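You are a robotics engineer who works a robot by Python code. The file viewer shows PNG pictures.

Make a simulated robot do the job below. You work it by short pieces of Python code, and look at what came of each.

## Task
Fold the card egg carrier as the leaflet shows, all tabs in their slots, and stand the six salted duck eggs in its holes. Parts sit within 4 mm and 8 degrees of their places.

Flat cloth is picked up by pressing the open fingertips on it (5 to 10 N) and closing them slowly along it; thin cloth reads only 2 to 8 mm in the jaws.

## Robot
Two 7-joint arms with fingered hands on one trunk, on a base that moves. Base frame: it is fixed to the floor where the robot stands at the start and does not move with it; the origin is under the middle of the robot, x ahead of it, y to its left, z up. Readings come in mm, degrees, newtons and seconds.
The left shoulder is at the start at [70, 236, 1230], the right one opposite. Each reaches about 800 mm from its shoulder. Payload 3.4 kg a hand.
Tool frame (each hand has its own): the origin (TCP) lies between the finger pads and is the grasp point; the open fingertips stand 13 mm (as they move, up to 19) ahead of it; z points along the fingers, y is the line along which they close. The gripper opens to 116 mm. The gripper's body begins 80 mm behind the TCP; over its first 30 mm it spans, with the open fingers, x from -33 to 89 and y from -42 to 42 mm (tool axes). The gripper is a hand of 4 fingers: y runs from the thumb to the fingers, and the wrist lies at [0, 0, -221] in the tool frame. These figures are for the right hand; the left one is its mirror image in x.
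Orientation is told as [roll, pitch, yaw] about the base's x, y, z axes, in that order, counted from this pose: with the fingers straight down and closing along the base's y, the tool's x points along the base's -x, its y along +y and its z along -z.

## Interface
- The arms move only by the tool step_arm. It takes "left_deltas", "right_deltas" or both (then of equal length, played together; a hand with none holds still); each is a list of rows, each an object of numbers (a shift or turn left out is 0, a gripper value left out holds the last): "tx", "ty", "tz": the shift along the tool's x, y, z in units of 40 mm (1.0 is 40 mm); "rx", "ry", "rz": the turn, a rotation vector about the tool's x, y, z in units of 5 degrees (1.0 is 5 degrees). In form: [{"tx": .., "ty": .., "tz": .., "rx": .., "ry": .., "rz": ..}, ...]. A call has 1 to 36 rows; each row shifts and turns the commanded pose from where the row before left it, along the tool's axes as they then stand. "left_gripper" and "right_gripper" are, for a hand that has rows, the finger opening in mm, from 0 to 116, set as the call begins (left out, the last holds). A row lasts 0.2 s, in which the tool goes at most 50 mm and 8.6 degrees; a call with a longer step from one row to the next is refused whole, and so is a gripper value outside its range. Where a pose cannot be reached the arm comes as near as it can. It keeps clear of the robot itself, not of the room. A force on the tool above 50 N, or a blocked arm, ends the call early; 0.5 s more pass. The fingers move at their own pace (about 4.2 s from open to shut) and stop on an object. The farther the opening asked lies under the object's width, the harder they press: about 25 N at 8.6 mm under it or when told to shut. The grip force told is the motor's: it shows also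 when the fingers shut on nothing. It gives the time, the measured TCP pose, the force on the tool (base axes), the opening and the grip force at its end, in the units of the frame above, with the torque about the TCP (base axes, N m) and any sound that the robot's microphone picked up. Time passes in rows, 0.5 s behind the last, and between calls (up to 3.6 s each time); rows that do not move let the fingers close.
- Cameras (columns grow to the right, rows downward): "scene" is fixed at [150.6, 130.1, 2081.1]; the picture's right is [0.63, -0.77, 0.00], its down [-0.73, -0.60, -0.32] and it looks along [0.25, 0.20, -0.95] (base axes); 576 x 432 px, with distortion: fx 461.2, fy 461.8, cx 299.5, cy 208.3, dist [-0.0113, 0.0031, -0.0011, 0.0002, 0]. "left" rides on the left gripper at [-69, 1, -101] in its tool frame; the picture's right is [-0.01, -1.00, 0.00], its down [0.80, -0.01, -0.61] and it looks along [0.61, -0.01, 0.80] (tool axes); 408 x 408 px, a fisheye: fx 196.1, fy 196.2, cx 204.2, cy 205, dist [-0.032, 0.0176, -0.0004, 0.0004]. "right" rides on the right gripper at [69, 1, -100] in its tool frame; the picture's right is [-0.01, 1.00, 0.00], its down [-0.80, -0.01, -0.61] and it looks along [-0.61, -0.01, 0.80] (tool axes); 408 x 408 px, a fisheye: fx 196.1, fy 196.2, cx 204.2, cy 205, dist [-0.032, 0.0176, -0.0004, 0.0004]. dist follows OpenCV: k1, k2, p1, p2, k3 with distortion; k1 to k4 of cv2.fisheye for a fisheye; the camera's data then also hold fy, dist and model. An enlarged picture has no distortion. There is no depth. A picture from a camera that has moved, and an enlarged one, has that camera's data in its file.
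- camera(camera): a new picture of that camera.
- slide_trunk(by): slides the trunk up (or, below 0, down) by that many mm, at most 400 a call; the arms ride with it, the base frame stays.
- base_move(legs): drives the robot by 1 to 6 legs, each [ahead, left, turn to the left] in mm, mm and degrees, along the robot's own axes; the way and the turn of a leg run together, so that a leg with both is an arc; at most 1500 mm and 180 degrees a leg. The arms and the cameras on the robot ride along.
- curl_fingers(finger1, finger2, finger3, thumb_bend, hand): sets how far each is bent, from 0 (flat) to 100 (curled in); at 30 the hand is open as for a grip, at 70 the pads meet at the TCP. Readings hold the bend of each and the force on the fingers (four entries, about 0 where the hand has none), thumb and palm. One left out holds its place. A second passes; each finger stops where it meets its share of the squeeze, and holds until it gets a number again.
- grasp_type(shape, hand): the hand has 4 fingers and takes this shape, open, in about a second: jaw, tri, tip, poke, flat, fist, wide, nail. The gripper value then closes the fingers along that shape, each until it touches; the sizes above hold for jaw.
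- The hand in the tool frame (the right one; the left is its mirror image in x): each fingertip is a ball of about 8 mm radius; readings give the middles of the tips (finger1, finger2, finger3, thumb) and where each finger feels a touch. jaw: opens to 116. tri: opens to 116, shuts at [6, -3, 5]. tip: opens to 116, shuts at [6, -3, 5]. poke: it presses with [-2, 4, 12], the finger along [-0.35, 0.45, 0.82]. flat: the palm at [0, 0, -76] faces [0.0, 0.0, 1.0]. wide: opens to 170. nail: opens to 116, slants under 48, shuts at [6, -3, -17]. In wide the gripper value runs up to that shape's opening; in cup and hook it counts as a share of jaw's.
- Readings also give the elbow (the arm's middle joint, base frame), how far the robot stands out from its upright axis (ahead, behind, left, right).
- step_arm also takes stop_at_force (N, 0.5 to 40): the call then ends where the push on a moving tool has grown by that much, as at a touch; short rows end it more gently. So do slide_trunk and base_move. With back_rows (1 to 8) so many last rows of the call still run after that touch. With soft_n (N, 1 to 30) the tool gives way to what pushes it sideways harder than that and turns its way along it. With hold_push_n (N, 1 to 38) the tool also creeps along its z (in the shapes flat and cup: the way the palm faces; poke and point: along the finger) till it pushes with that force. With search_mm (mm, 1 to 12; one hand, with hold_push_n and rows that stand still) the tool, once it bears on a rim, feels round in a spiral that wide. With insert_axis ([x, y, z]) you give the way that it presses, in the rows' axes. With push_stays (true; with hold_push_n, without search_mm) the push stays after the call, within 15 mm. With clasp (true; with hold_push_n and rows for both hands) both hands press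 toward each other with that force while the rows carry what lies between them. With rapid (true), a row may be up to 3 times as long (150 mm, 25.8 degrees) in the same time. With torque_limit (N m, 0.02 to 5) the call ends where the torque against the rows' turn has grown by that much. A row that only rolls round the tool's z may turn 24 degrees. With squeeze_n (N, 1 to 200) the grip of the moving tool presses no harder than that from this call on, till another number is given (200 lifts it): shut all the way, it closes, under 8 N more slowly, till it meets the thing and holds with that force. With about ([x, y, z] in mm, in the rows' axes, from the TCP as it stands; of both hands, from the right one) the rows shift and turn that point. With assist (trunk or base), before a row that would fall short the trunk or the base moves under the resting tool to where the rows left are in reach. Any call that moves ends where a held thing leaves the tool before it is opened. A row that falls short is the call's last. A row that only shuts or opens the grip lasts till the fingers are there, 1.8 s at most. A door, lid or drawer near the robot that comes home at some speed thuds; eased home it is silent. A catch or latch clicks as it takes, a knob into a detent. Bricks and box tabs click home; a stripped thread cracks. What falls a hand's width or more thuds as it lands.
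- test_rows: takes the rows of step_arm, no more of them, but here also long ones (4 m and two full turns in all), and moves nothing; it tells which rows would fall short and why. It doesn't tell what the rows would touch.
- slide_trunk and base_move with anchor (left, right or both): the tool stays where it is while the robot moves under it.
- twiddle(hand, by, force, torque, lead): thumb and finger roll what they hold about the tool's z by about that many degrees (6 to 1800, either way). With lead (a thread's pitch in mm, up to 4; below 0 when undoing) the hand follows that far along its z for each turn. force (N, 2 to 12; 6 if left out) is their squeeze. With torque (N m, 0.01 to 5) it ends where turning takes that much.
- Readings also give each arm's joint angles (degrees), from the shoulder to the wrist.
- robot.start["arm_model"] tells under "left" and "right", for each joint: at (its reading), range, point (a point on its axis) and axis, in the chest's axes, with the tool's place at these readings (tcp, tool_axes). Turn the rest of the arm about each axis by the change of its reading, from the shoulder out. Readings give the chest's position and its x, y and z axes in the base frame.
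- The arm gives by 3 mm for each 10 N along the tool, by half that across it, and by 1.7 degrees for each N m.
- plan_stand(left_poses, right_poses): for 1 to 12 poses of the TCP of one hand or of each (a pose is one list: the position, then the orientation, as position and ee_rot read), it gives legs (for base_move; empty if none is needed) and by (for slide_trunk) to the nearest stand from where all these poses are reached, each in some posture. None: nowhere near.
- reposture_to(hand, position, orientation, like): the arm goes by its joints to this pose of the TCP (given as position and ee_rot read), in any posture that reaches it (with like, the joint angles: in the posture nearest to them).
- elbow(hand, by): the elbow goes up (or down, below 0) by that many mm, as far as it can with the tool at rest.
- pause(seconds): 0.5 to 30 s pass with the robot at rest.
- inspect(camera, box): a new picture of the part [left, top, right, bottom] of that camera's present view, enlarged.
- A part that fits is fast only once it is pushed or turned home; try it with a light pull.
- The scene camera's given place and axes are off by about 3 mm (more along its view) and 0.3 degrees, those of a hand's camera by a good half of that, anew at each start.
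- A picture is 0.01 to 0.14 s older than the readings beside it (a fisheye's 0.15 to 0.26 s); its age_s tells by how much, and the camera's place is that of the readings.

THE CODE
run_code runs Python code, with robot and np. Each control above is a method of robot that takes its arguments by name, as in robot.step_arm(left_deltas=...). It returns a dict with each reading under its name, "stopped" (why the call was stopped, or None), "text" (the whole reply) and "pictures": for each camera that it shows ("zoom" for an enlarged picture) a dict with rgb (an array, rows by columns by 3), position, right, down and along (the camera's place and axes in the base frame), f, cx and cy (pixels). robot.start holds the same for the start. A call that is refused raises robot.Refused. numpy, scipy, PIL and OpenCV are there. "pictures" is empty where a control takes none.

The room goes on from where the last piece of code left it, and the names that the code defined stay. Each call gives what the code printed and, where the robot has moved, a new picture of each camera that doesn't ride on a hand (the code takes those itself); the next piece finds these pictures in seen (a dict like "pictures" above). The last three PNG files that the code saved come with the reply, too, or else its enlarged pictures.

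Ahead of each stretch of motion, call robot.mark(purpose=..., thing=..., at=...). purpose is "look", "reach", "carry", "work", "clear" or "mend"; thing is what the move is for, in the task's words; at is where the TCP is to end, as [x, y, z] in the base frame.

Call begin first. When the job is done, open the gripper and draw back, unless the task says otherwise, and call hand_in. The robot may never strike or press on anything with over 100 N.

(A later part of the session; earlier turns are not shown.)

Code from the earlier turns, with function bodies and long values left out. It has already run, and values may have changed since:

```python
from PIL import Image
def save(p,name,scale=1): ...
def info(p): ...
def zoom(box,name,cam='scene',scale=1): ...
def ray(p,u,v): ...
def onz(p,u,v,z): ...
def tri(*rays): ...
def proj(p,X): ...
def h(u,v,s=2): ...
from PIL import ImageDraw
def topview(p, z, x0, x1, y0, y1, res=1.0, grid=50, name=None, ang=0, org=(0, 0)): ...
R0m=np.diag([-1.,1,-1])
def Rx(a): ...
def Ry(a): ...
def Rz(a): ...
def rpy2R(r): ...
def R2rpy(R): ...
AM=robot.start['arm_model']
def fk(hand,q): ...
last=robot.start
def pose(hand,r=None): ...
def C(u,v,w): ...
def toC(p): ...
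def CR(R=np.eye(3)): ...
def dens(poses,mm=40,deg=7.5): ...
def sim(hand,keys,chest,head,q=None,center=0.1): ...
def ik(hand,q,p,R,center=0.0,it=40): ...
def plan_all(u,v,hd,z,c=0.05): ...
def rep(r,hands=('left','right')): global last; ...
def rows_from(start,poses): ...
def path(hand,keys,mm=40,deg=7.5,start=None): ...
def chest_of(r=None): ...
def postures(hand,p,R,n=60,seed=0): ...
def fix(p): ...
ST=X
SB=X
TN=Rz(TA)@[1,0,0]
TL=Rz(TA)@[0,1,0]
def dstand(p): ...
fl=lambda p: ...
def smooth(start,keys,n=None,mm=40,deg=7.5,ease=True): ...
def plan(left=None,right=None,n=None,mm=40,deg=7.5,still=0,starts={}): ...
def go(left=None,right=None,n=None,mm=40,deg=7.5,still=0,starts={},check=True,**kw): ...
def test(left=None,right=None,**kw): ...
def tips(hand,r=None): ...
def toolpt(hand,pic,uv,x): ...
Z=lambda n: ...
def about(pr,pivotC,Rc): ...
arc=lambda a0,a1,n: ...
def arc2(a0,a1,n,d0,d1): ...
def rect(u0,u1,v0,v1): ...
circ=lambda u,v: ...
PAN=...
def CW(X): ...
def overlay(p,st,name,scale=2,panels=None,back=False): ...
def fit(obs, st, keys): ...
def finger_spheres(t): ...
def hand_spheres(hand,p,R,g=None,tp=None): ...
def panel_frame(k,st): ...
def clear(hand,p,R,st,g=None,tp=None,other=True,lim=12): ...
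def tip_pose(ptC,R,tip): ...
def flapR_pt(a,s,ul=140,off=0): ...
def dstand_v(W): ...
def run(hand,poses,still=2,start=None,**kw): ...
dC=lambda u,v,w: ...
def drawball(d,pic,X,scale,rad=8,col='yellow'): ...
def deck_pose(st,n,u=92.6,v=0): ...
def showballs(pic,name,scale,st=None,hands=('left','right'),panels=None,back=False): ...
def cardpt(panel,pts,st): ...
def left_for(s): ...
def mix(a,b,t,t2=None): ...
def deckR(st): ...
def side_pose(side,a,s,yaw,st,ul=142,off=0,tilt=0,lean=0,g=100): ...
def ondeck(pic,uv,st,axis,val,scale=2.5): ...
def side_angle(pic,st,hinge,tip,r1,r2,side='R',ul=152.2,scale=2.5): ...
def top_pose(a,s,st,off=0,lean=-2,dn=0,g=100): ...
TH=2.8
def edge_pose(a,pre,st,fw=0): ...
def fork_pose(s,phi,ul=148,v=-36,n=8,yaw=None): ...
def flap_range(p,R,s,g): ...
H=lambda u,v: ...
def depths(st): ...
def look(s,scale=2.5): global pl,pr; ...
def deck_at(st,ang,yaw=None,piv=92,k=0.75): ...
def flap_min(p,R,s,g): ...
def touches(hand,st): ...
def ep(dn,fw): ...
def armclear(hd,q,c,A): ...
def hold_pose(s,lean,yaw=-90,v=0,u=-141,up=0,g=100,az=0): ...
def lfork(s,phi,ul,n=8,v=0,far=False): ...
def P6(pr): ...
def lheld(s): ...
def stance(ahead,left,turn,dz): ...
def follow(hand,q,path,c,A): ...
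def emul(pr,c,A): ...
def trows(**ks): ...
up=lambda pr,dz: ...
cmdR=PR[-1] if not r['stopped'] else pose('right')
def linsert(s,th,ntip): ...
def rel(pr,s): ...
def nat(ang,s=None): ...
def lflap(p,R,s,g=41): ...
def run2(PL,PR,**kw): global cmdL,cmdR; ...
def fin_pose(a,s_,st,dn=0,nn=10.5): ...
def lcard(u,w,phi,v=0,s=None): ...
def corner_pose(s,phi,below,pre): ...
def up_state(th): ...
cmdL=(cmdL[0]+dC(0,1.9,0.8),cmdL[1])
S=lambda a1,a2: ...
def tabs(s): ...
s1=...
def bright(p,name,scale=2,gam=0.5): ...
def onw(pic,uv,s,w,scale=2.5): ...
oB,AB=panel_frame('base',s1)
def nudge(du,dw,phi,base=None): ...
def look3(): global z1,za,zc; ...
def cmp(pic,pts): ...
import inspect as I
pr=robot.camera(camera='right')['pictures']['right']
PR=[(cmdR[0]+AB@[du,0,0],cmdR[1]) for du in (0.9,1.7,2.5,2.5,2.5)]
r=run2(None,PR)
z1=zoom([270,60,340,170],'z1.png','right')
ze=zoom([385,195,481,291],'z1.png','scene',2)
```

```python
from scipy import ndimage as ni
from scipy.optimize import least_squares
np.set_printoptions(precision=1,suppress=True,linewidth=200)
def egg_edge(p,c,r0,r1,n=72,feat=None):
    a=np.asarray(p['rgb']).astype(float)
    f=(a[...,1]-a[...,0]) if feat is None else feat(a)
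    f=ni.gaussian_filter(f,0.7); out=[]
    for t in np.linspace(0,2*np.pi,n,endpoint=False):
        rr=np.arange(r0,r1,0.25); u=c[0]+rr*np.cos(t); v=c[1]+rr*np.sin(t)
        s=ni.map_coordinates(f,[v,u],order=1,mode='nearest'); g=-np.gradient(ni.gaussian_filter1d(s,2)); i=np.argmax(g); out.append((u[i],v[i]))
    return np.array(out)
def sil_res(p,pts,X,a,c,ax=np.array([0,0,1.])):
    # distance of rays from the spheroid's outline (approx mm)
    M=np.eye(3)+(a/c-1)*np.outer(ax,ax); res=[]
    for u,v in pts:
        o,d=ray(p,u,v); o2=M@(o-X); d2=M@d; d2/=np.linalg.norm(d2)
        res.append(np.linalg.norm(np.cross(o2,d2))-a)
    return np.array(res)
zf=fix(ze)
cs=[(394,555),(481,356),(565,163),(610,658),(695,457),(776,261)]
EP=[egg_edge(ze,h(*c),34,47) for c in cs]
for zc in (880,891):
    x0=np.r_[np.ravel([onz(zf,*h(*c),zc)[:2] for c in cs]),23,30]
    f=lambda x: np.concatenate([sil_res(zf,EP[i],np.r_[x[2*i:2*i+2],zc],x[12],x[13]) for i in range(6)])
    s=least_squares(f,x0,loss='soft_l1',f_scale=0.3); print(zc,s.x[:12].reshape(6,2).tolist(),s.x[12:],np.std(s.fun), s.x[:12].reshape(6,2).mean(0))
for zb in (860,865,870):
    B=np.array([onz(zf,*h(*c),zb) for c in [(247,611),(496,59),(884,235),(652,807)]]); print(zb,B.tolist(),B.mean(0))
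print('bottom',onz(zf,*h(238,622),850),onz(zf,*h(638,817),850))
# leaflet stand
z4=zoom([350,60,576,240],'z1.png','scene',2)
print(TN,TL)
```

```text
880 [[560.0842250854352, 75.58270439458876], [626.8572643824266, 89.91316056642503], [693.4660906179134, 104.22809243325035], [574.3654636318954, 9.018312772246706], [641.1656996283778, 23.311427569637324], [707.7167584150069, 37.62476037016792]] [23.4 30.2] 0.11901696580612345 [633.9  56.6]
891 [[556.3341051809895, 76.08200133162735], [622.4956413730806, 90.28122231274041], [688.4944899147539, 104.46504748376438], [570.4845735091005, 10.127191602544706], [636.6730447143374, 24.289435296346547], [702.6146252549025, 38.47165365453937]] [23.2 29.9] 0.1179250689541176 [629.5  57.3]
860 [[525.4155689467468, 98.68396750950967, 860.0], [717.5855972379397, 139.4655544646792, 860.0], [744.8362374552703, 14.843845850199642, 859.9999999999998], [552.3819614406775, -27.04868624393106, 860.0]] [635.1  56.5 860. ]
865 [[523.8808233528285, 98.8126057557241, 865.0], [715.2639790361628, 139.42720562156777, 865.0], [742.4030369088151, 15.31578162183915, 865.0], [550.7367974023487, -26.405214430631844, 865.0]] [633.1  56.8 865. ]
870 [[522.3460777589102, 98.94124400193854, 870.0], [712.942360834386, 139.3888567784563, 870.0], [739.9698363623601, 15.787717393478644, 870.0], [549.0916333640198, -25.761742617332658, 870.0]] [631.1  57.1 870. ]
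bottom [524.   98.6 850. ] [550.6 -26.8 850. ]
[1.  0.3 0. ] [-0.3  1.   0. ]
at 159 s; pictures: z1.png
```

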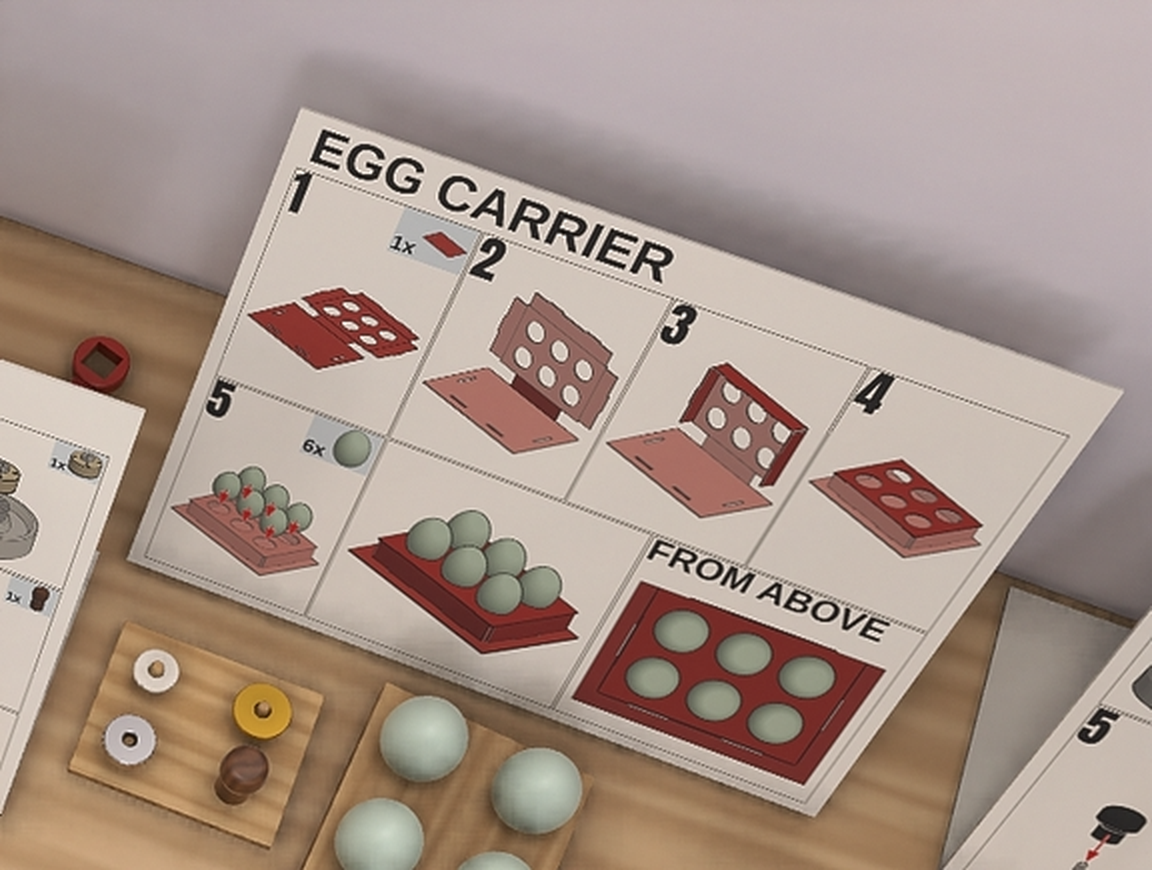

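```python
zc=882
x0=np.r_[np.ravel([onz(zf,*h(*c),zc)[:2] for c in cs]),23,30]
f=lambda x: np.concatenate([sil_res(zf,EP[i],np.r_[x[2*i:2*i+2],zc],x[12],x[13]) for i in range(6)])
s=least_squares(f,x0,loss='soft_l1',f_scale=0.3); EGG=np.c_[s.x[:12].reshape(6,2),np.full(6,zc)]
T0=np.array([228,930,0.]); 
def toT(p): q=np.asarray(p,float)-T0; return np.stack([q@TN,q@TL,q[...,2]],-1)
def T(a,b,z): return T0+a*TN+b*TL+np.array([0,0,z])
print(EGG,toT(EGG)); d=EGG[2]-EGG[0]; EH=np.degrees(np.arctan2(d[1],d[0])); print(EH)
z4f=fix(z4)
b0=onz(z4f,*h(128,560),853); b1=onz(z4f,*h(815,815),853); print(toT(b0),toT(b1),np.linalg.norm(b1-b0))
for z in (1100,1114,1130):
    t0=onz(z4f,*h(301,107),z); t1=onz(z4f,*h(1124,391),z); print(toT(t0),toT(t1),np.linalg.norm(t1-t0))
print(toT(SB),toT(ST))
print(AM['right'])
print(robot.start['text'])
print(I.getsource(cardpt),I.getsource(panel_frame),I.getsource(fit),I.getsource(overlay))
```

```text
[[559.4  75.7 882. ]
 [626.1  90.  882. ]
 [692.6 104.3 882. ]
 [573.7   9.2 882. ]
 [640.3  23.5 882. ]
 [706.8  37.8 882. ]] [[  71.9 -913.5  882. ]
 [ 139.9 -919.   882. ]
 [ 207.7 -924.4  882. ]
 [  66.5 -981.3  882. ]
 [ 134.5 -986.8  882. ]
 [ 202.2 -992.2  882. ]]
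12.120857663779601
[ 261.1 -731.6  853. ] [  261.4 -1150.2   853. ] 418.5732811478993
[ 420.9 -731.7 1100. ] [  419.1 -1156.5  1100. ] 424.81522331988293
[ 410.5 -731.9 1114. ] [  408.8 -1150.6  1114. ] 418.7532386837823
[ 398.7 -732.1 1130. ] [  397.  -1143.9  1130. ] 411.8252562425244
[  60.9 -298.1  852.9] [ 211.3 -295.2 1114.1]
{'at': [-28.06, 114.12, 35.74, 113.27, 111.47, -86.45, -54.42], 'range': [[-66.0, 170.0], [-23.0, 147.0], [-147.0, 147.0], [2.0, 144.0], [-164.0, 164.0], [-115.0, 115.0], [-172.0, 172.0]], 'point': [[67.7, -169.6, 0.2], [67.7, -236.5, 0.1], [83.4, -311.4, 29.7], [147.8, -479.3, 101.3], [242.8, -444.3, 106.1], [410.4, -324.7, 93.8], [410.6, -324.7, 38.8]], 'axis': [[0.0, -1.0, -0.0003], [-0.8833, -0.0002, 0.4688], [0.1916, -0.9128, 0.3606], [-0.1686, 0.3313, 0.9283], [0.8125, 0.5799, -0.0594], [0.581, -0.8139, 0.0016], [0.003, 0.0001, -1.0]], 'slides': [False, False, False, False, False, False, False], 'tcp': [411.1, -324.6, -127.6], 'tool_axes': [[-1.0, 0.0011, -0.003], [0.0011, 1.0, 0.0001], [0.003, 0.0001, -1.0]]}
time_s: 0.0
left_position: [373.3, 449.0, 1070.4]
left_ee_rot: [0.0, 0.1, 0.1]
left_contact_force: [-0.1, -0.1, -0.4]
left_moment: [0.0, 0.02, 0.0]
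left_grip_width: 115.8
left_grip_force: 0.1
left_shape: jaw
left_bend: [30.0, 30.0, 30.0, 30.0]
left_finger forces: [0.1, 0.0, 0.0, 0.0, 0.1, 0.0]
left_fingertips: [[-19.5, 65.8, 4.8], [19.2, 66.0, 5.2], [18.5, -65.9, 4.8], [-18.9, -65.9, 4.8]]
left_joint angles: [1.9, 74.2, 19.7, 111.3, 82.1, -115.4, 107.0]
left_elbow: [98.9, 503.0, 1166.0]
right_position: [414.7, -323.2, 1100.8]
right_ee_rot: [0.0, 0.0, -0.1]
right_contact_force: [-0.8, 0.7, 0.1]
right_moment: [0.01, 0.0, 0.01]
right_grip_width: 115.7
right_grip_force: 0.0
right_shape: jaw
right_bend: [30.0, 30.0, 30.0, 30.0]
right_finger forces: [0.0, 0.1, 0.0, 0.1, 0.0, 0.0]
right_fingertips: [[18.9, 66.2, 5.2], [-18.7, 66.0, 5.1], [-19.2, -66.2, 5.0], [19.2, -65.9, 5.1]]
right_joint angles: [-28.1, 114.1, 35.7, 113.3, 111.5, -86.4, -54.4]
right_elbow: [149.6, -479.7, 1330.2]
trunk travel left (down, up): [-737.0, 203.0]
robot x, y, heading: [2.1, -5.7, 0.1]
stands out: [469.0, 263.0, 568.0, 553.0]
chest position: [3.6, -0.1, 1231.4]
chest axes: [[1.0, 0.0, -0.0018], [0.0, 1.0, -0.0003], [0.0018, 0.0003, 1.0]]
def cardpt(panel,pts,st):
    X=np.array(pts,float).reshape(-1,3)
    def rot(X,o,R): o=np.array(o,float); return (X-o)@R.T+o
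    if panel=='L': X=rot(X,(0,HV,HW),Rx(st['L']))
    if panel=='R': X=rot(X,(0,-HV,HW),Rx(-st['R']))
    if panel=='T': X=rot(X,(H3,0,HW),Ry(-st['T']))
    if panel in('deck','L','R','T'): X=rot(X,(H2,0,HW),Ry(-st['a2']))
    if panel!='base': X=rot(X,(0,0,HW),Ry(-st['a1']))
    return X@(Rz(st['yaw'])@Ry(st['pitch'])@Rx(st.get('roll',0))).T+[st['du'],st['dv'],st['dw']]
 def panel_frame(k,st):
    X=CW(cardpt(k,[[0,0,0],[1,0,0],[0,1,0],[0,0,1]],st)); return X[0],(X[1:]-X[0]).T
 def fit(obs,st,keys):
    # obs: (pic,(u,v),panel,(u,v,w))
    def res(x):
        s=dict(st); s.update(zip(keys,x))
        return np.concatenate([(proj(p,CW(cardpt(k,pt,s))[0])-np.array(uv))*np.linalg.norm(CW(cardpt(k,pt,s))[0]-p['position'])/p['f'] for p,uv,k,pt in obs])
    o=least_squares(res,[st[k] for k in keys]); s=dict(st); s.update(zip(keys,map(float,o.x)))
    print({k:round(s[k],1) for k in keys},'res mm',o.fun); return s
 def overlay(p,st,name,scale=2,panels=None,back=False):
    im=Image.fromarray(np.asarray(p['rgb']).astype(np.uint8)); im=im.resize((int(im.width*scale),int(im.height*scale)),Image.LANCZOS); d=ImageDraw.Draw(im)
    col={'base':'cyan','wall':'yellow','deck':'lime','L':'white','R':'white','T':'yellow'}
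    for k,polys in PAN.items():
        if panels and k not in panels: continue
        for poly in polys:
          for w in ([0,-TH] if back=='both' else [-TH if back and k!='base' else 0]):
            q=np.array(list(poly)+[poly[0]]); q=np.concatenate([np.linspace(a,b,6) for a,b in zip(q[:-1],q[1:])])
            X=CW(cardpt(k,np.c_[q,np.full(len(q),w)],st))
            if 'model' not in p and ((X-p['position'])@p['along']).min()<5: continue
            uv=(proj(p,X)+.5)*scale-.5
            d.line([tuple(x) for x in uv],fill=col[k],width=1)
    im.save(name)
at 159 s; pictures: none, as the robot has not moved
```

```python
s2=dict(s1); s2.update(a1=90,a2=90,T=90,L=90,R=90)
def holes(st): return np.array([CW(cardpt('deck',[ul,v,-TH],st))[0] for ul in (63.9,121.3) for v in (57.4,0,-57.4)])
HO=holes(s2); print(HO,toT(HO))
TH0=16.7
def Rv(yaw): return Rz(yaw)@R0m
def stanceT(sa,sb,th,z):
    A=Rz(TH0+th); c=T(sa,sb,z)-A@[67.7,-236.5,0]; return c,A
rg=np.array(AM['right']['range'])
def best(p,R,c,A,n=12):
    rng=np.random.default_rng(0); out=[]
    for i in range(n):
        q0=np.array([30,60,-30,80,50,-80,0])+rng.normal(0,30,7)
        q,e,ea,pts=ik('right',np.clip(q0,rg[:,0],rg[:,1]),A.T@(p-c),A.T@R,0,60)
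        if e<0.5 and ea<0.3: out.append((np.min(np.minimum(q-rg[:,0],rg[:,1]-q)),q,toT(c+A@pts[3])))
    out.sort(key=lambda x:-x[0]); return out[:1]
for st in [(-120,-555,35,1230),(-140,-555,35,1200)]:
    c,A=stanceT(*st); print(st,'centre',toT(c))
    S=T(st[0],st[1],st[3])
    for nm,p,yaw in [('egg5',EGG[5]+[0,0,3],EH-180),('egg5',EGG[5]+[0,0,3],EH-90),('egg0',EGG[0]+[0,0,3],EH-90),('h0',HO[0]+[0,0,20],19.4-90),('h0',HO[0]+[0,0,20],19.4),('h5',HO[5]+[0,0,20],19.4-90),('mid',T(150,-555,1120),-70),('mid',T(170,-555,1160),-70)]:
        print(nm,round(yaw),round(np.linalg.norm(p+[0,0,221]-S)),best(p,Rv(yaw),c,A))
```

```text
[[376.2 913.2 881.4]
 [395.3 859.1 881.4]
 [414.4 805.  881.4]
 [322.  894.1 881.4]
 [341.2 840.  881.4]
 [360.3 785.8 881.4]] [[ 137.1  -58.7  881.4]
 [ 139.8 -116.   881.4]
 [ 142.6 -173.3  881.4]
 [  79.7  -61.4  881.4]
 [  82.5 -118.8  881.4]
 [  85.3 -176.1  881.4]]
(-120, -555, 35, 1230) centre [-311.1 -400.1 1230. ]
egg5 -168 557 [(np.float64(27.280229766773573), array([  66.2,  103.8, -119.7,   43.7,  136.7,  -61.4,   55.4]), array([   0.5, -802.1, 1233.5]))]
egg5 -78 557 [(np.float64(27.17088980333901), array([  66.6,  103.8, -119.8,   43.7,  136.4,  -61.4,  -34.5]), array([   0.1, -802.3, 1233.3]))]
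egg0 -78 425 [(np.float64(16.450997766178006), array([  38.5,  130.5, -110.2,   97.2,  136.9,  -33.8,  -26.6]), array([ -77.5, -800.3, 1346.9]))]
h0 -71 569 [(np.float64(12.590153525483995), array([ 71.6, -10.4, -71.8,  33.5,  62.3, -86.3,  74.2]), array([  43.9, -347.1, 1155.6]))]
h0 19 569 [(np.float64(13.586057371678082), array([ 76.6,  -9.4, -86.9,  33.6,  78.3, -82. , -14.2]), array([  49.8, -347. , 1170.7]))]
h5 -71 444 [(np.float64(29.04484727399185), array([  97.3,   17.4, -118. ,   91.6,   97.1,  -64.3,  103.1]), array([ 132.7, -448.4, 1251.4]))]
mid -70 292 [(np.float64(12.802514825563492), array([ 39. , 125.5, -28.8, 131.2, 120.3, -83.7,  50.8]), array([ -47.9, -786.2, 1360.3]))]
mid -70 327 [(np.float64(21.033112471408245), array([ 35. , 123. , -19.8, 123. , 122.8, -90.9,  49.2]), array([ -33.7, -781. , 1360.8]))]
(-140, -555, 35, 1200) centre [-331.1 -400.1 1200. ]
egg5 -168 563 [(np.float64(33.36414052691518), array([  66.1,  102.5, -111.9,   39.1,  130.6,  -67.8,   56.8]), array([ -12.1, -798.4, 1203.8]))]
egg5 -78 563 [(np.float64(33.39500547884249), array([  71.3,  103.1, -113.6,   39.2,  127. ,  -68.7,  -32.4]), array([ -14.8, -799.8, 1200.7]))]
egg0 -78 427 [(np.float64(14.784585677013695), array([  32.8,  132.2, -103.5,   96.7,  141. ,  -37.6,  -27.6]), array([ -90.3, -790.4, 1333.3]))]
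h0 -71 574 [(np.float64(11.472073385765714), array([ 76.1, -11.5, -71.4,  28.3,  64.9, -87.8,  70.4]), array([  24. , -340.9, 1146.4]))]
h0 19 574 [(np.float64(12.261491880035702), array([ 79.5, -10.7, -83.9,  28.4,  78.1, -84.9, -18.6]), array([  27.4, -341.3, 1155.9]))]
h5 -71 448 [(np.float64(30.359228689299485), array([ 100.4,   19.3, -116.6,   90.5,  100.5,  -67.1,   99. ]), array([ 114.7, -457.7, 1235.9]))]
mid -70 322 [(np.float64(19.958335177996446), array([ 38.4, 119. , -22.4, 124. , 119.4, -92.7,  51.4]), array([ -45.4, -787.3, 1312.8]))]
mid -70 359 [(np.float64(18.68519891408357), array([ 28.9, 120.9, -11.1, 115.1, 123.4, -96.3,  47.7]), array([ -37.3, -773.2, 1332.2]))]
at 159 s; pictures: none, as the robot has not moved
```

```python
EA,EC=23.3,30.2
th_=np.linspace(-np.pi/2,np.pi/2,181)
def degg(W,X):
    D=np.atleast_2d(W)-X; r=np.hypot(D[:,0],D[:,1]); d=np.hypot(r[:,None]-EA*np.cos(th_),D[:,2:3]-EC*np.sin(th_)).min(1)
    return np.where((r/EA)**2+(D[:,2]/EC)**2<1,-d,d)
for g in (33,38,42,46,50,54):
    W,rad,nm=hand_spheres('right',np.array([0,0,3.]),Rv(0),g)
    print(g,[ (round(float((degg(W,np.array(X))-rad).min()),1)) for X in ([0,0,0],[0,57.4,0],[57.4,0,0],[57.4,57.4,0],[0,68.2,0])])
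pL,RL=cmdL; pR,RR_=cmdR
print(toT(pL),toT(pR))
YL=EH-180; YR=EH-90
kR=[(pR+AB@[-5,0,6],RR_),(pR+AB@[-10,0,26],RR_)]
PR=kR+smooth(kR[-1],[(T(0,-135,930),Rz(-76)@Rx(20)@R0m),(T(50,-190,1015),Rv(YR))],n=7)
PL=[cmdL,(pL+[0,0,3],RL),(pL+[0,0,12],RL)]
PL+=smooth(PL[-1],[(pL+[0,0,35],RL),(T(88,-5,1015),Rv(YL))],n=6)
c,A=chest_of()
for hd,P in (('left',PL),('right',PR)):
    w,e,qs=follow(hd,last[hd+'_joint angles'],P,c,A); print(hd,w,e,qs[-1],min(armclear(hd,q,c,A)[0] for q in qs))
for i,(a,b) in enumerate(zip(PL,PR)):
    g=max(50,99-5.5*(i+1.5)); print(i,toT(a[0]),toT(b[0]),clear('right',*b,s2,g=g,other=(a[0],a[1],3)))
print(robot.test_rows(left_deltas=rows_from(cmdL,PL),right_deltas=rows_from(cmdR,PR))['text'])
```

```text
33 [-0.3, 1.2, 14.3, 15.4, 9.0]
38 [1.8, -0.0, 15.7, 14.6, 7.8]
42 [3.4, -1.0, 16.9, 13.9, 6.9]
46 [5.1, -2.0, 18.1, 13.2, 5.8]
50 [6.8, -3.0, 19.4, 12.5, 4.8]
54 [8.6, -4.1, 20.7, 11.8, 3.7]
[ 128.8 -117.9  893.2] [ -13.2 -123.9  834.6]
left 12.767162444379693 0.03324083341067056 [ 60.5  51.3 -75.9 131.2  70.3 -94.7 -21.4] 187.3570600821092
right 0.0 0.04571521744177472 [  48.4   25.5  -71.6  128.9   58.6 -110.4   99.6] 154.24398716032573
0 [ 128.8 -117.9  893.2] [ -18.2 -124.2  840.6] {'base': (6.1, 'f0tip'), 'T': (8.7, 'f0tip'), 'table': (8.8, 'f0tip')}
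1 [ 128.8 -117.9  896.2] [ -23.2 -124.4  860.6] {'table': (27.3, 'f0tip')}
2 [ 128.8 -117.9  905.2] [ -16.7 -126.9  885.4] {}
3 [ 128.6 -117.4  935.6] [  -8.5 -130.7  909.4] {}
4 [ 124.4 -105.9  963.2] [   1.1 -135.6  932.5] {}
5 [116.9 -85.1 984. ] [  12.4 -144.5  955.7] {'other': (23.1, 'f0p')}
6 [107.9 -60.1 998.8] [  24.4 -157.5  977.3] {'other': (8.1, 'cam')}
7 [  98.1  -33.1 1008.8] [  36.9 -173.1  997. ] {'other': (27.5, 'cam')}
8 [  88.   -5. 1015.] [  50. -190. 1015.] {}
every row is in reach
left fingertips at the last pose, as now bent (base frame): [[298.0, 936.0, 1008.0], [335.0, 943.0, 1009.0], [331.0, 964.0, 1009.0], [294.0, 956.0, 1008.0]]
right fingertips at the last pose, as now bent (base frame): [[383.0, 794.0, 1010.0], [392.0, 757.0, 1010.0], [280.0, 733.0, 1010.0], [271.0, 769.0, 1011.0]]
at 159 s; pictures: scene
```

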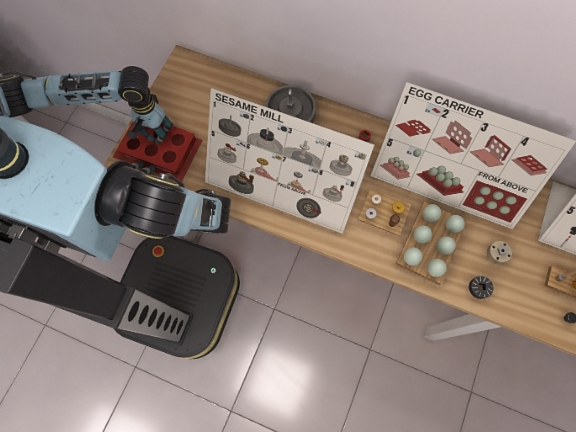

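```python
kR=[(pR+AB@[-5,0,6],RR_),(pR+AB@[-6,-6,26],Rz(-74)@Rx(31)@R0m)]
PR=kR+smooth(kR[-1],[(T(12,-165,930),Rz(-76)@Rx(13)@R0m),(T(50,-200,1010),Rv(YR))],n=7)
for hd,P in (('left',PL),('right',PR)):
    w,e,qs=follow(hd,last[hd+'_joint angles'],P,c,A); print(hd,w,e,np.array(qs)[:,[3,5]].T,min(armclear(hd,q,c,A)[0] for q in qs))
for i,(a,b) in enumerate(zip(PL,PR)):
    g=max(48,99-5.5*(i+1.5)); print(i,toT(a[0]),toT(b[0]),clear('right',*b,s2,g=g,other=(a[0],a[1],3)))
print(robot.test_rows(left_deltas=rows_from(cmdL,PL),right_deltas=rows_from(cmdR,PR))['text'][:100])
```

```text
left 12.767162444379693 0.03324083341067056 [[ 96.8  97.2  98.4 102.2 108.1 114.5 120.7 126.3 131.2]
 [-93.8 -93.5 -93.9 -96.8 -98.5 -98.8 -98.2 -96.7 -94.7]] 187.3570600821092
right 0.5720854528002093 0.05696163423250364 [[ 104.5  110.7  116.7  121.6  125.3  128.   129.9  130.6  130.2]
 [ -99.1 -101.7 -103.6 -106.2 -109.5 -113.2 -114.4 -114.  -113.2]] 160.84414432058097
0 [ 128.8 -117.9  893.2] [ -18.2 -124.2  840.6] {'base': (6.1, 'f0tip'), 'T': (8.7, 'f0tip'), 'table': (8.8, 'f0tip')}
1 [ 128.8 -117.9  896.2] [ -18.9 -130.2  860.6] {'deck': (11.7, 'f0tip'), 'T': (10.4, 'f0tip'), 'table': (24.1, 'f0tip')}
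2 [ 128.8 -117.9  905.2] [ -10.9 -140.   879.1] {'deck': (11.0, 'f0tip'), 'T': (11.2, 'f0tip')}
3 [ 128.6 -117.4  935.6] [  -2.3 -149.9  898.6] {}
4 [ 124.4 -105.9  963.2] [   6.9 -159.8  919. ] {}
5 [116.9 -85.1 984. ] [  17.  -170.1  940.9] {'other': (31.5, 'cam')}
6 [107.9 -60.1 998.8] [  27.8 -180.4  963.9] {'other': (28.8, 'cam')}
7 [  98.1  -33.1 1008.8] [  38.8 -190.3  986.9] {}
8 [  88.   -5. 1015.] [  50. -200. 1010.] {}
every row is in reach
left fingertips at the last pose, as now bent (base frame): [[298.0, 936.0, 10
at 159 s; pictures: scene
```

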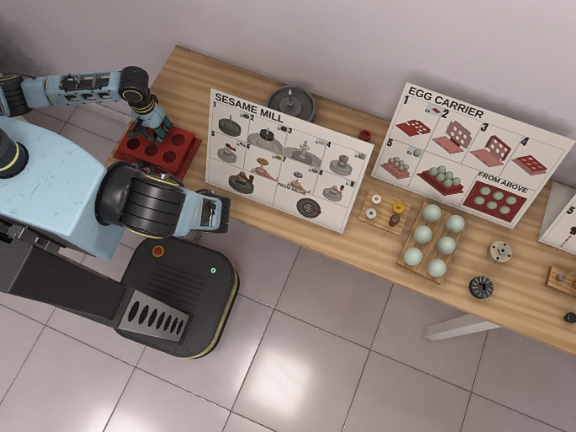

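```python
robot.mark(purpose='clear',thing='folded egg carrier',at=fl(PR[-1][0]))
r=run2(PL,PR,right_gripper=48)
zc1=zoom([108,112,208,192],'z1.png','scene',2)
pl=robot.camera(camera='left')['pictures']['left']; pr=robot.camera(camera='right')['pictures']['right']
bright(pl,'pl.png',2.5,0.8); bright(pr,'pr.png',2.5,0.8)
```

```text
t 162.5 stopped: None
left C [-126.   128.4  158.3] base [ 313.3  950.7 1010.3] rpyC [   0.1    0.2 -176.2] F_C [ 0.2 -0.6  0. ] M [0.0, 0.02, -0.01] grip 3.0 0.1 ff [0.0, 0.0, 0.1, 0.1, 0.0, 0.0] q [50.5, 49.4, -67.2, 132.0, 65.5, -99.5, -22.8]
right C [-132.   -68.3  157.5] base [ 336.2  755.2 1009.5] rpyC [ -0.2  -0.2 -86.4] F_C [ 0.4  0.5 -0.3] M [-0.02, -0.01, -0.02] grip 48.4 0.1 ff [0.0, 0.1, 0.0, 0.1, 0.0, 0.1] q [39.3, 25.2, -65.2, 130.4, 52.2, -115.5, 94.4]
  * left joints allow a turn about the tool's z of [150.0, -200.0]
  * right joints allow a turn about the tool's z of [70.0, -280.0]
at 163 s; pictures: scene, z1.png, pl.png, pr.png
```

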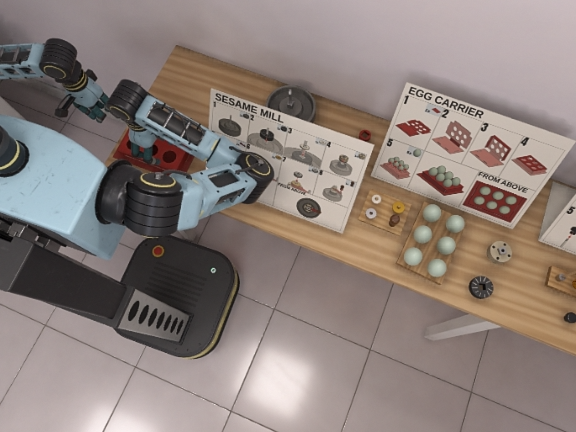

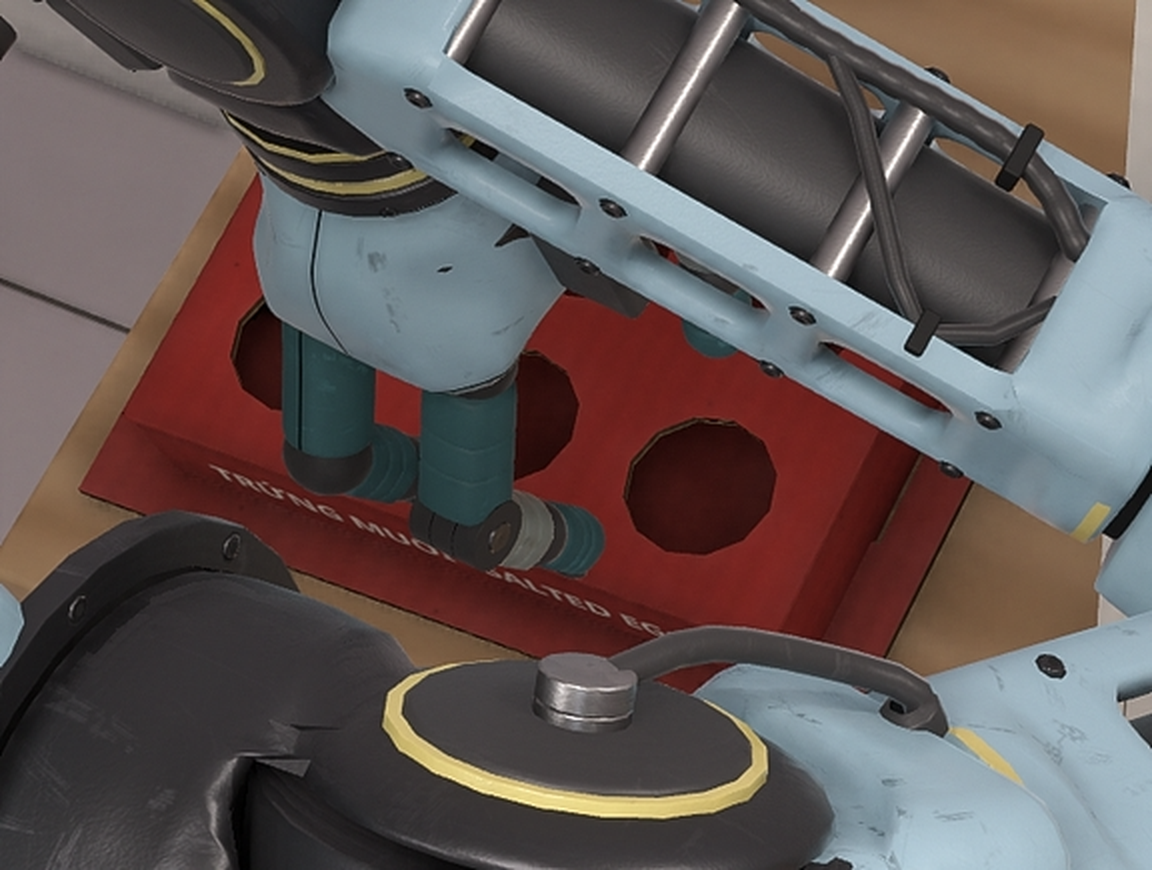

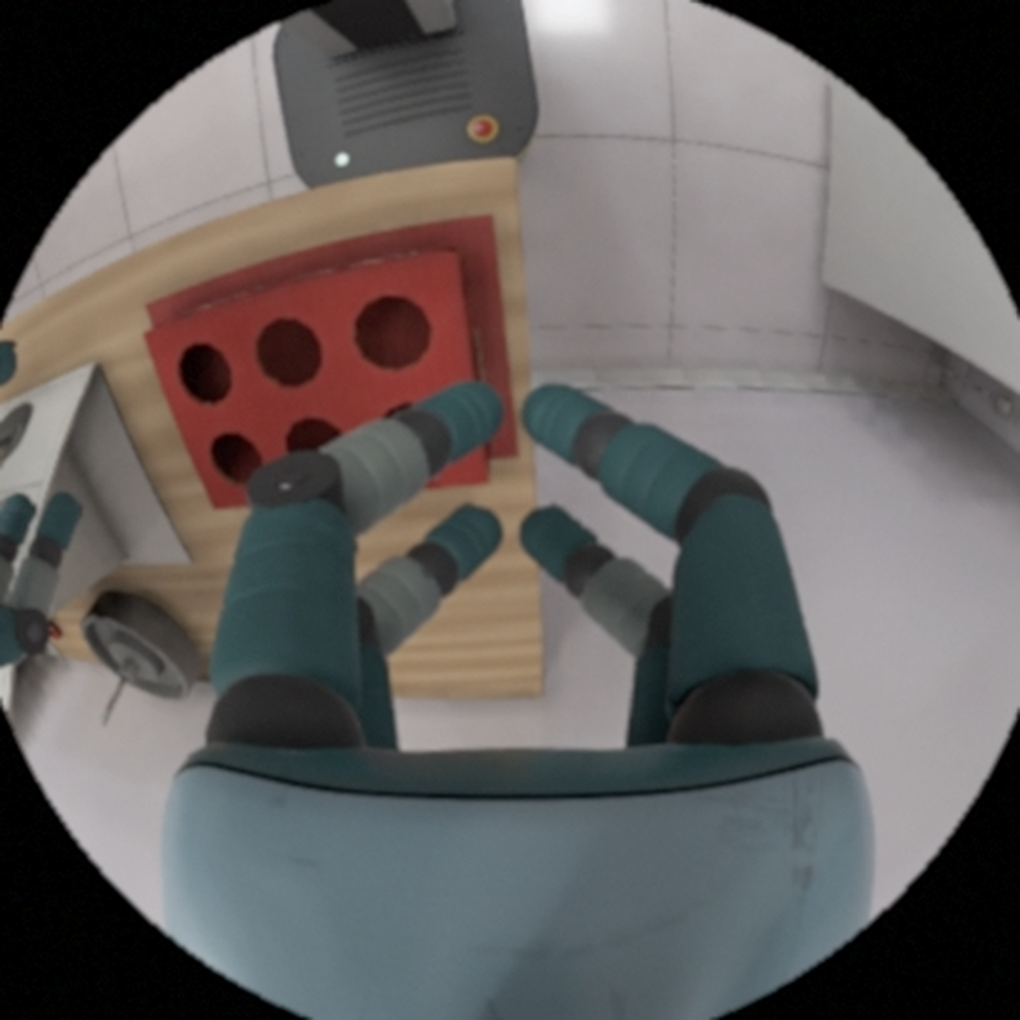

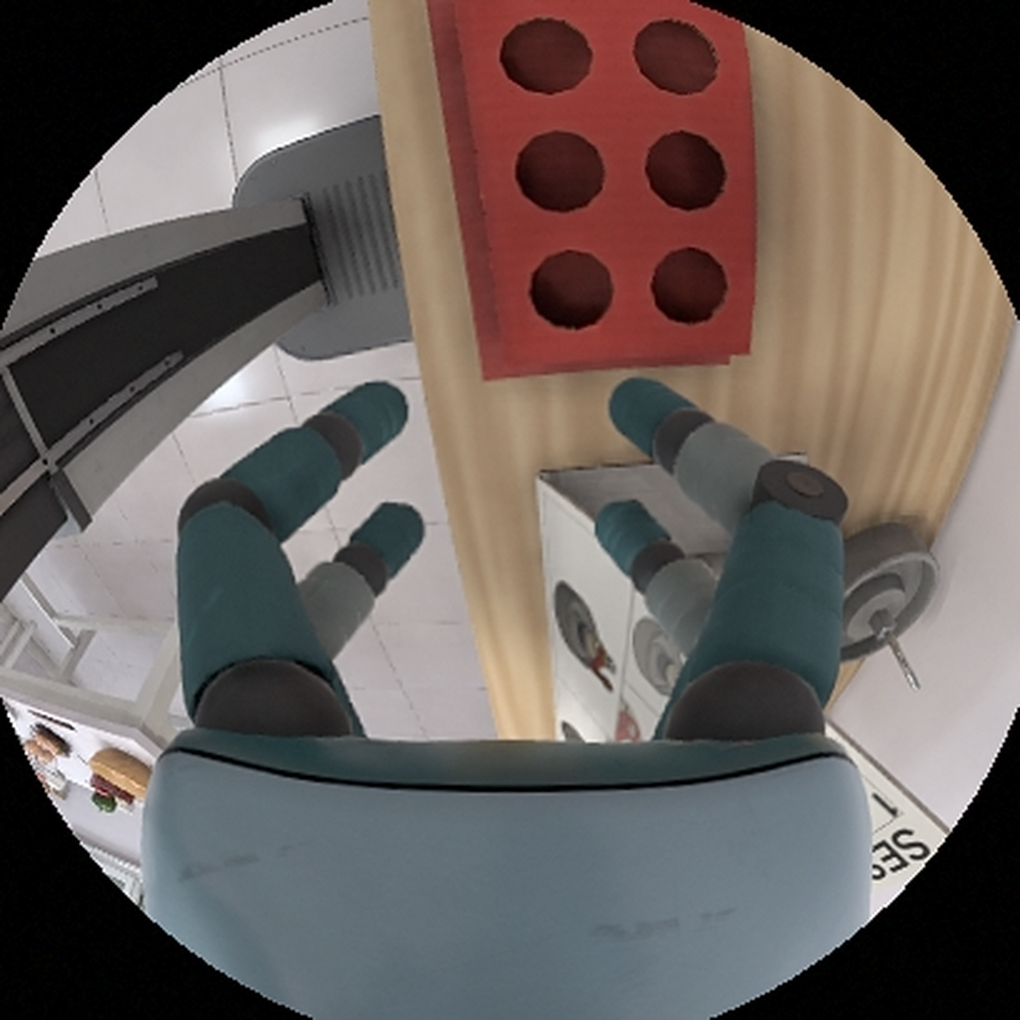

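```python
zL=zoom([130,80,220,170],'z1.png','left'); bright(zL,'z1.png',2.5,0.7)
zR=zoom([185,30,305,150],'z2.png','right'); overlay(zR,s2,'z2.png',2.5,panels=['deck','base'],back=True)
zL2=zoom([55,80,205,210],'z3.png','left'); overlay(zL2,s2,'z3.png',2.5,panels=['deck','base'],back=True)
print(PAN['deck'][1], toT(last['right_elbow']),toT(last['left_elbow']),last['robot x, y, heading'],last['stands out'],last['chest position'])
```

```text
[(np.float64(83.6), np.float64(-57.4)), (np.float64(80.96070045455343), np.float64(-47.55)), (np.float64(73.75), np.float64(-40.33929954544656)), (np.float64(63.9), np.float64(-37.7)), (np.float64(54.050000000000004), np.float64(-40.33929954544656)), (np.float64(46.83929954544656), np.float64(-47.55)), (np.float64(44.2), np.float64(-57.4)), (np.float64(46.83929954544656), np.float64(-67.25)), (np.float64(54.04999999999999), np.float64(-74.46070045455343)), (np.float64(63.89999999999999), np.float64(-77.1)), (np.float64(73.75), np.float64(-74.46070045455343)), (np.float64(80.96070045455343), np.float64(-67.25))] [  25.4 -483.2 1117.4] [ -32.7  270.  1195.8] [46.9, 700.4, 20.3] [377.0, 263.0, 497.0, 396.0] [52.3, 703.2, 1310.2]
at 163 s; pictures: z1.png, z2.png, z3.png
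```

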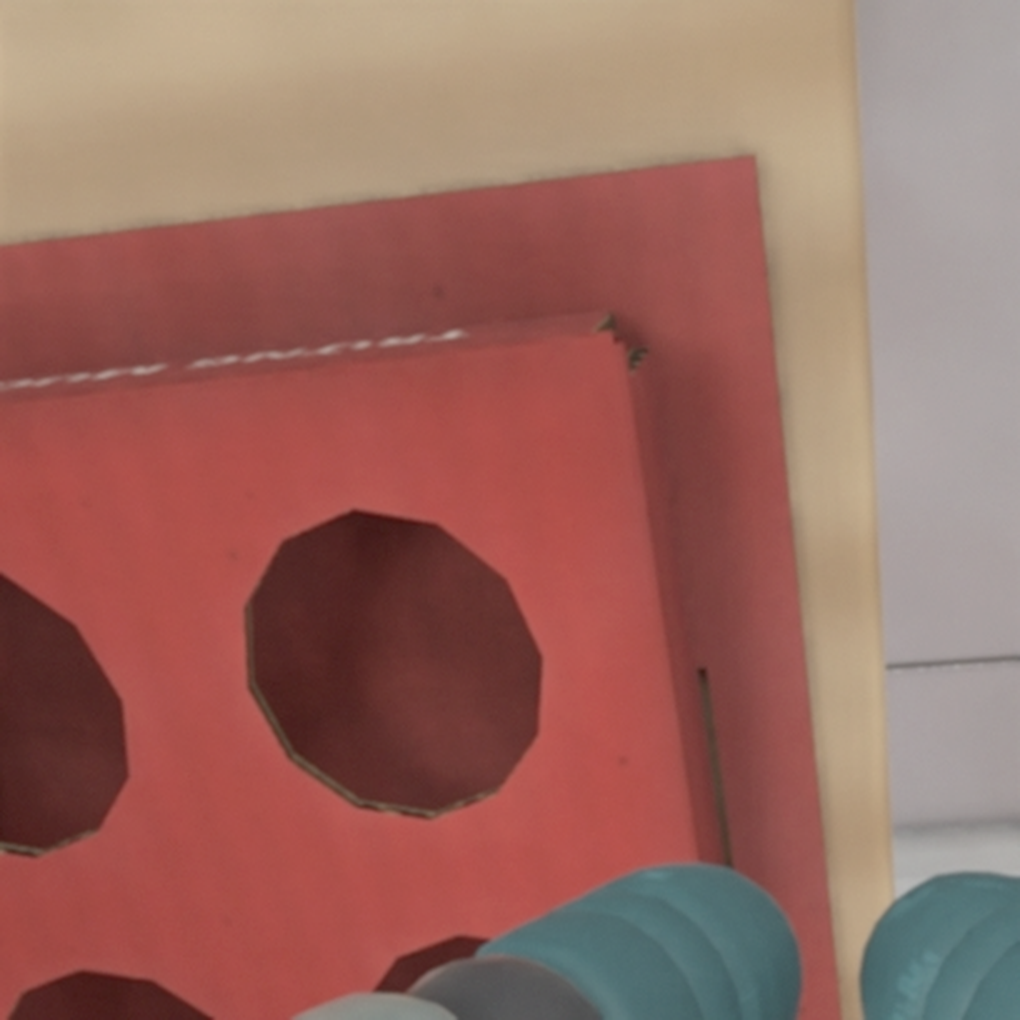

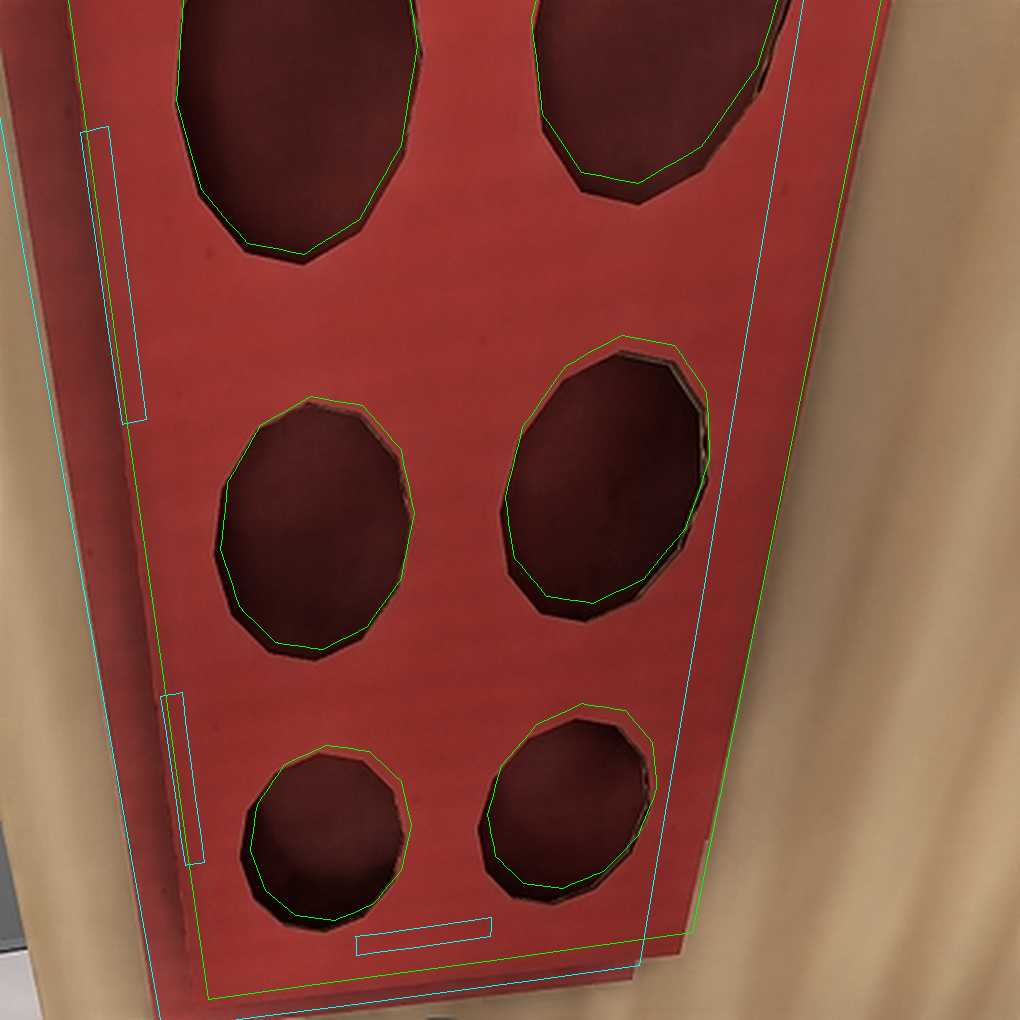

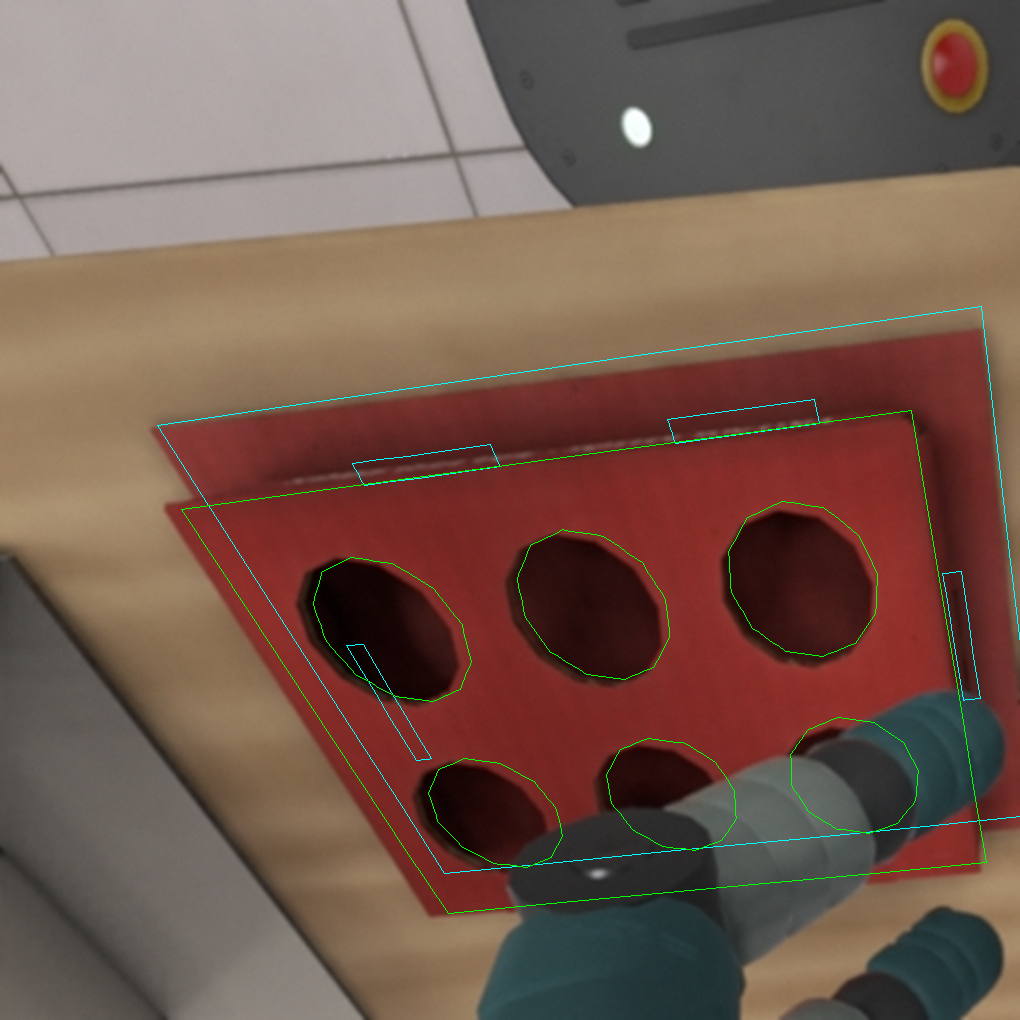

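```python
HG=np.array([[u,v,0] for u in (28.7,-28.7) for v in (57.4,0,-57.4)])
def hpos(D): return np.array(D[:3])+HG@Rz(D[3]).T
HRI=19.05
def deckfit(pics,D,free=(0,1,2,3),rng_=(6,3,1.5),use=range(6),show=None,fitr=False):
    D=np.array(D,float); ri=HRI
    for w in rng_:
        obs=[]
        for p in pics:
            a=np.asarray(p['rgb']).astype(float); f=ni.gaussian_filter(a[...,0]-a[...,1],0.6); ratio=ni.gaussian_filter(a[...,0],0.6)/(ni.gaussian_filter(a[...,1],0.6)+1); gr=ni.gaussian_filter(a[...,1],.6)
            for i in use:
                for k in range(12):
                    n=Rz(15+30*k)@[1,0,0]; t=Rz(15+30*k)@[0,1,0]
                    for s_ in (-3,0,3):
                        rr=np.arange(-w-1,w+1,0.05); X=D[:3]+(HG[i]+s_*t+np.outer(HRI+rr,n))@Rz(D[3]).T
                        if ((X-p['position'])@p['along']).min()<5: continue
                        uv=proj(p,X)
                        if uv.min()<2 or uv[:,0].max()>a.shape[1]-3 or uv[:,1].max()>a.shape[0]-3: continue
                        sm=lambda im: ni.map_coordinates(im,[uv[:,1],uv[:,0]],order=1)
                        s=sm(f); g=np.gradient(ni.gaussian_filter1d(s,3)); j=20+np.argmax(g[20:-20])
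                        if s.min()<-4 or sm(ratio)[min(j+15,len(s)-1)]<2 or s[min(j+15,len(s)-1)]-s[j-15]<20: continue
                        obs.append((p,uv[j],i,n,*ray(p,*uv[j])))
        O=np.array([o[4] for o in obs]); Dd=np.array([o[5] for o in obs]); N=np.array([o[3] for o in obs]); G=HG[[o[2] for o in obs]]
        def res(x):
            E=D.copy(); E[list(free)]=x[:len(free)]
            X=O+Dd*((E[2]-O[:,2])/Dd[:,2])[:,None]
            return ((((X-E[:3])@Rz(E[3]))-G)*N).sum(1)-(x[-1] if fitr else HRI)
        s=least_squares(res,np.r_[D[list(free)],[HRI] if fitr else []],loss='cauchy',f_scale=0.25*w/1.5); D[list(free)]=s.x[:len(free)]
    print('deck',np.round(D,2).tolist(),'n',len(obs),'mad',round(float(np.median(abs(s.fun))),2),('ri',round(s.x[-1],2)) if fitr else '')
    if show:
        p=pics[0]; im=Image.fromarray(np.asarray(p['rgb']).astype(np.uint8)); im=im.resize((im.width*2,im.height*2),Image.LANCZOS); d=ImageDraw.Draw(im)
        for o,e in zip(obs,s.fun):
            if o[0] is p: u,v=(o[1]+.5)*2; d.ellipse([u-1.5,v-1.5,u+1.5,v+1.5],fill='lime' if abs(e)<0.5 else 'yellow')
        im.save(show)
    return D
D0=np.r_[HO.mean(0),19.4]
DR=deckfit([zR],D0,fitr=True,show='z1.png'); DL=deckfit([zL2,zL],D0,fitr=True,show='z2.png'); DS=deckfit([fix(zc1)],D0,free=(0,1,3),fitr=True)
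# drive check
def leg_to(a,b,hd):
    x,y,h0=last['robot x, y, heading']; d=Rz(-h0)@(T(a,b,0)-[x,y,0]); return [round(float(d[0]),1),round(float(d[1]),1),round(float(hd-h0),1)]
x,y,h0=last['robot x, y, heading']; cur=toT([x,y,0]); print(cur,leg_to(-299,-905,20.3))
c,A=chest_of()
for t in np.linspace(0,1,11):
    dd=(T(-299,-905,0)-[x,y,0])*t
    print(round(t,1),[ (round(min(np.array([dstand(w) for w in W])-rad))) for W,rad,_ in (hand_spheres('left',cmdL[0]+dd,cmdL[1],3),hand_spheres('right',cmdR[0]+dd,cmdR[1],48))],[round(armclear(hd,last[hd+'_joint angles'],c+dd,A)[0]) for hd in ('left','right')])
```

```text
deck [367.64, 847.24, 884.09, 18.24] n 184 mad 0.05 ('ri', np.float64(19.45))
deck [369.01, 847.84, 885.2, 18.43] n 218 mad 0.06 ('ri', np.float64(19.3))
deck [368.94, 847.7, 881.43, 18.46] n 67 mad 0.13 ('ri', np.float64(19.63))
[-239.4 -167.9    0. ] [-105.7, -731.9, 0.0]
0.0 [248, 87] [338, 161]
0.1 [179, 56] [279, 166]
0.2 [116, 59] [231, 171]
0.3 [71, 64] [198, 176]
0.4 [51, 69] [190, 187]
0.5 [56, 74] [195, 201]
0.6 [61, 79] [200, 216]
0.7 [66, 85] [205, 230]
0.8 [71, 102] [210, 247]
0.9 [76, 154] [214, 281]
1.0 [82, 217] [221, 329]
at 163 s; pictures: z1.png, z2.png
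```

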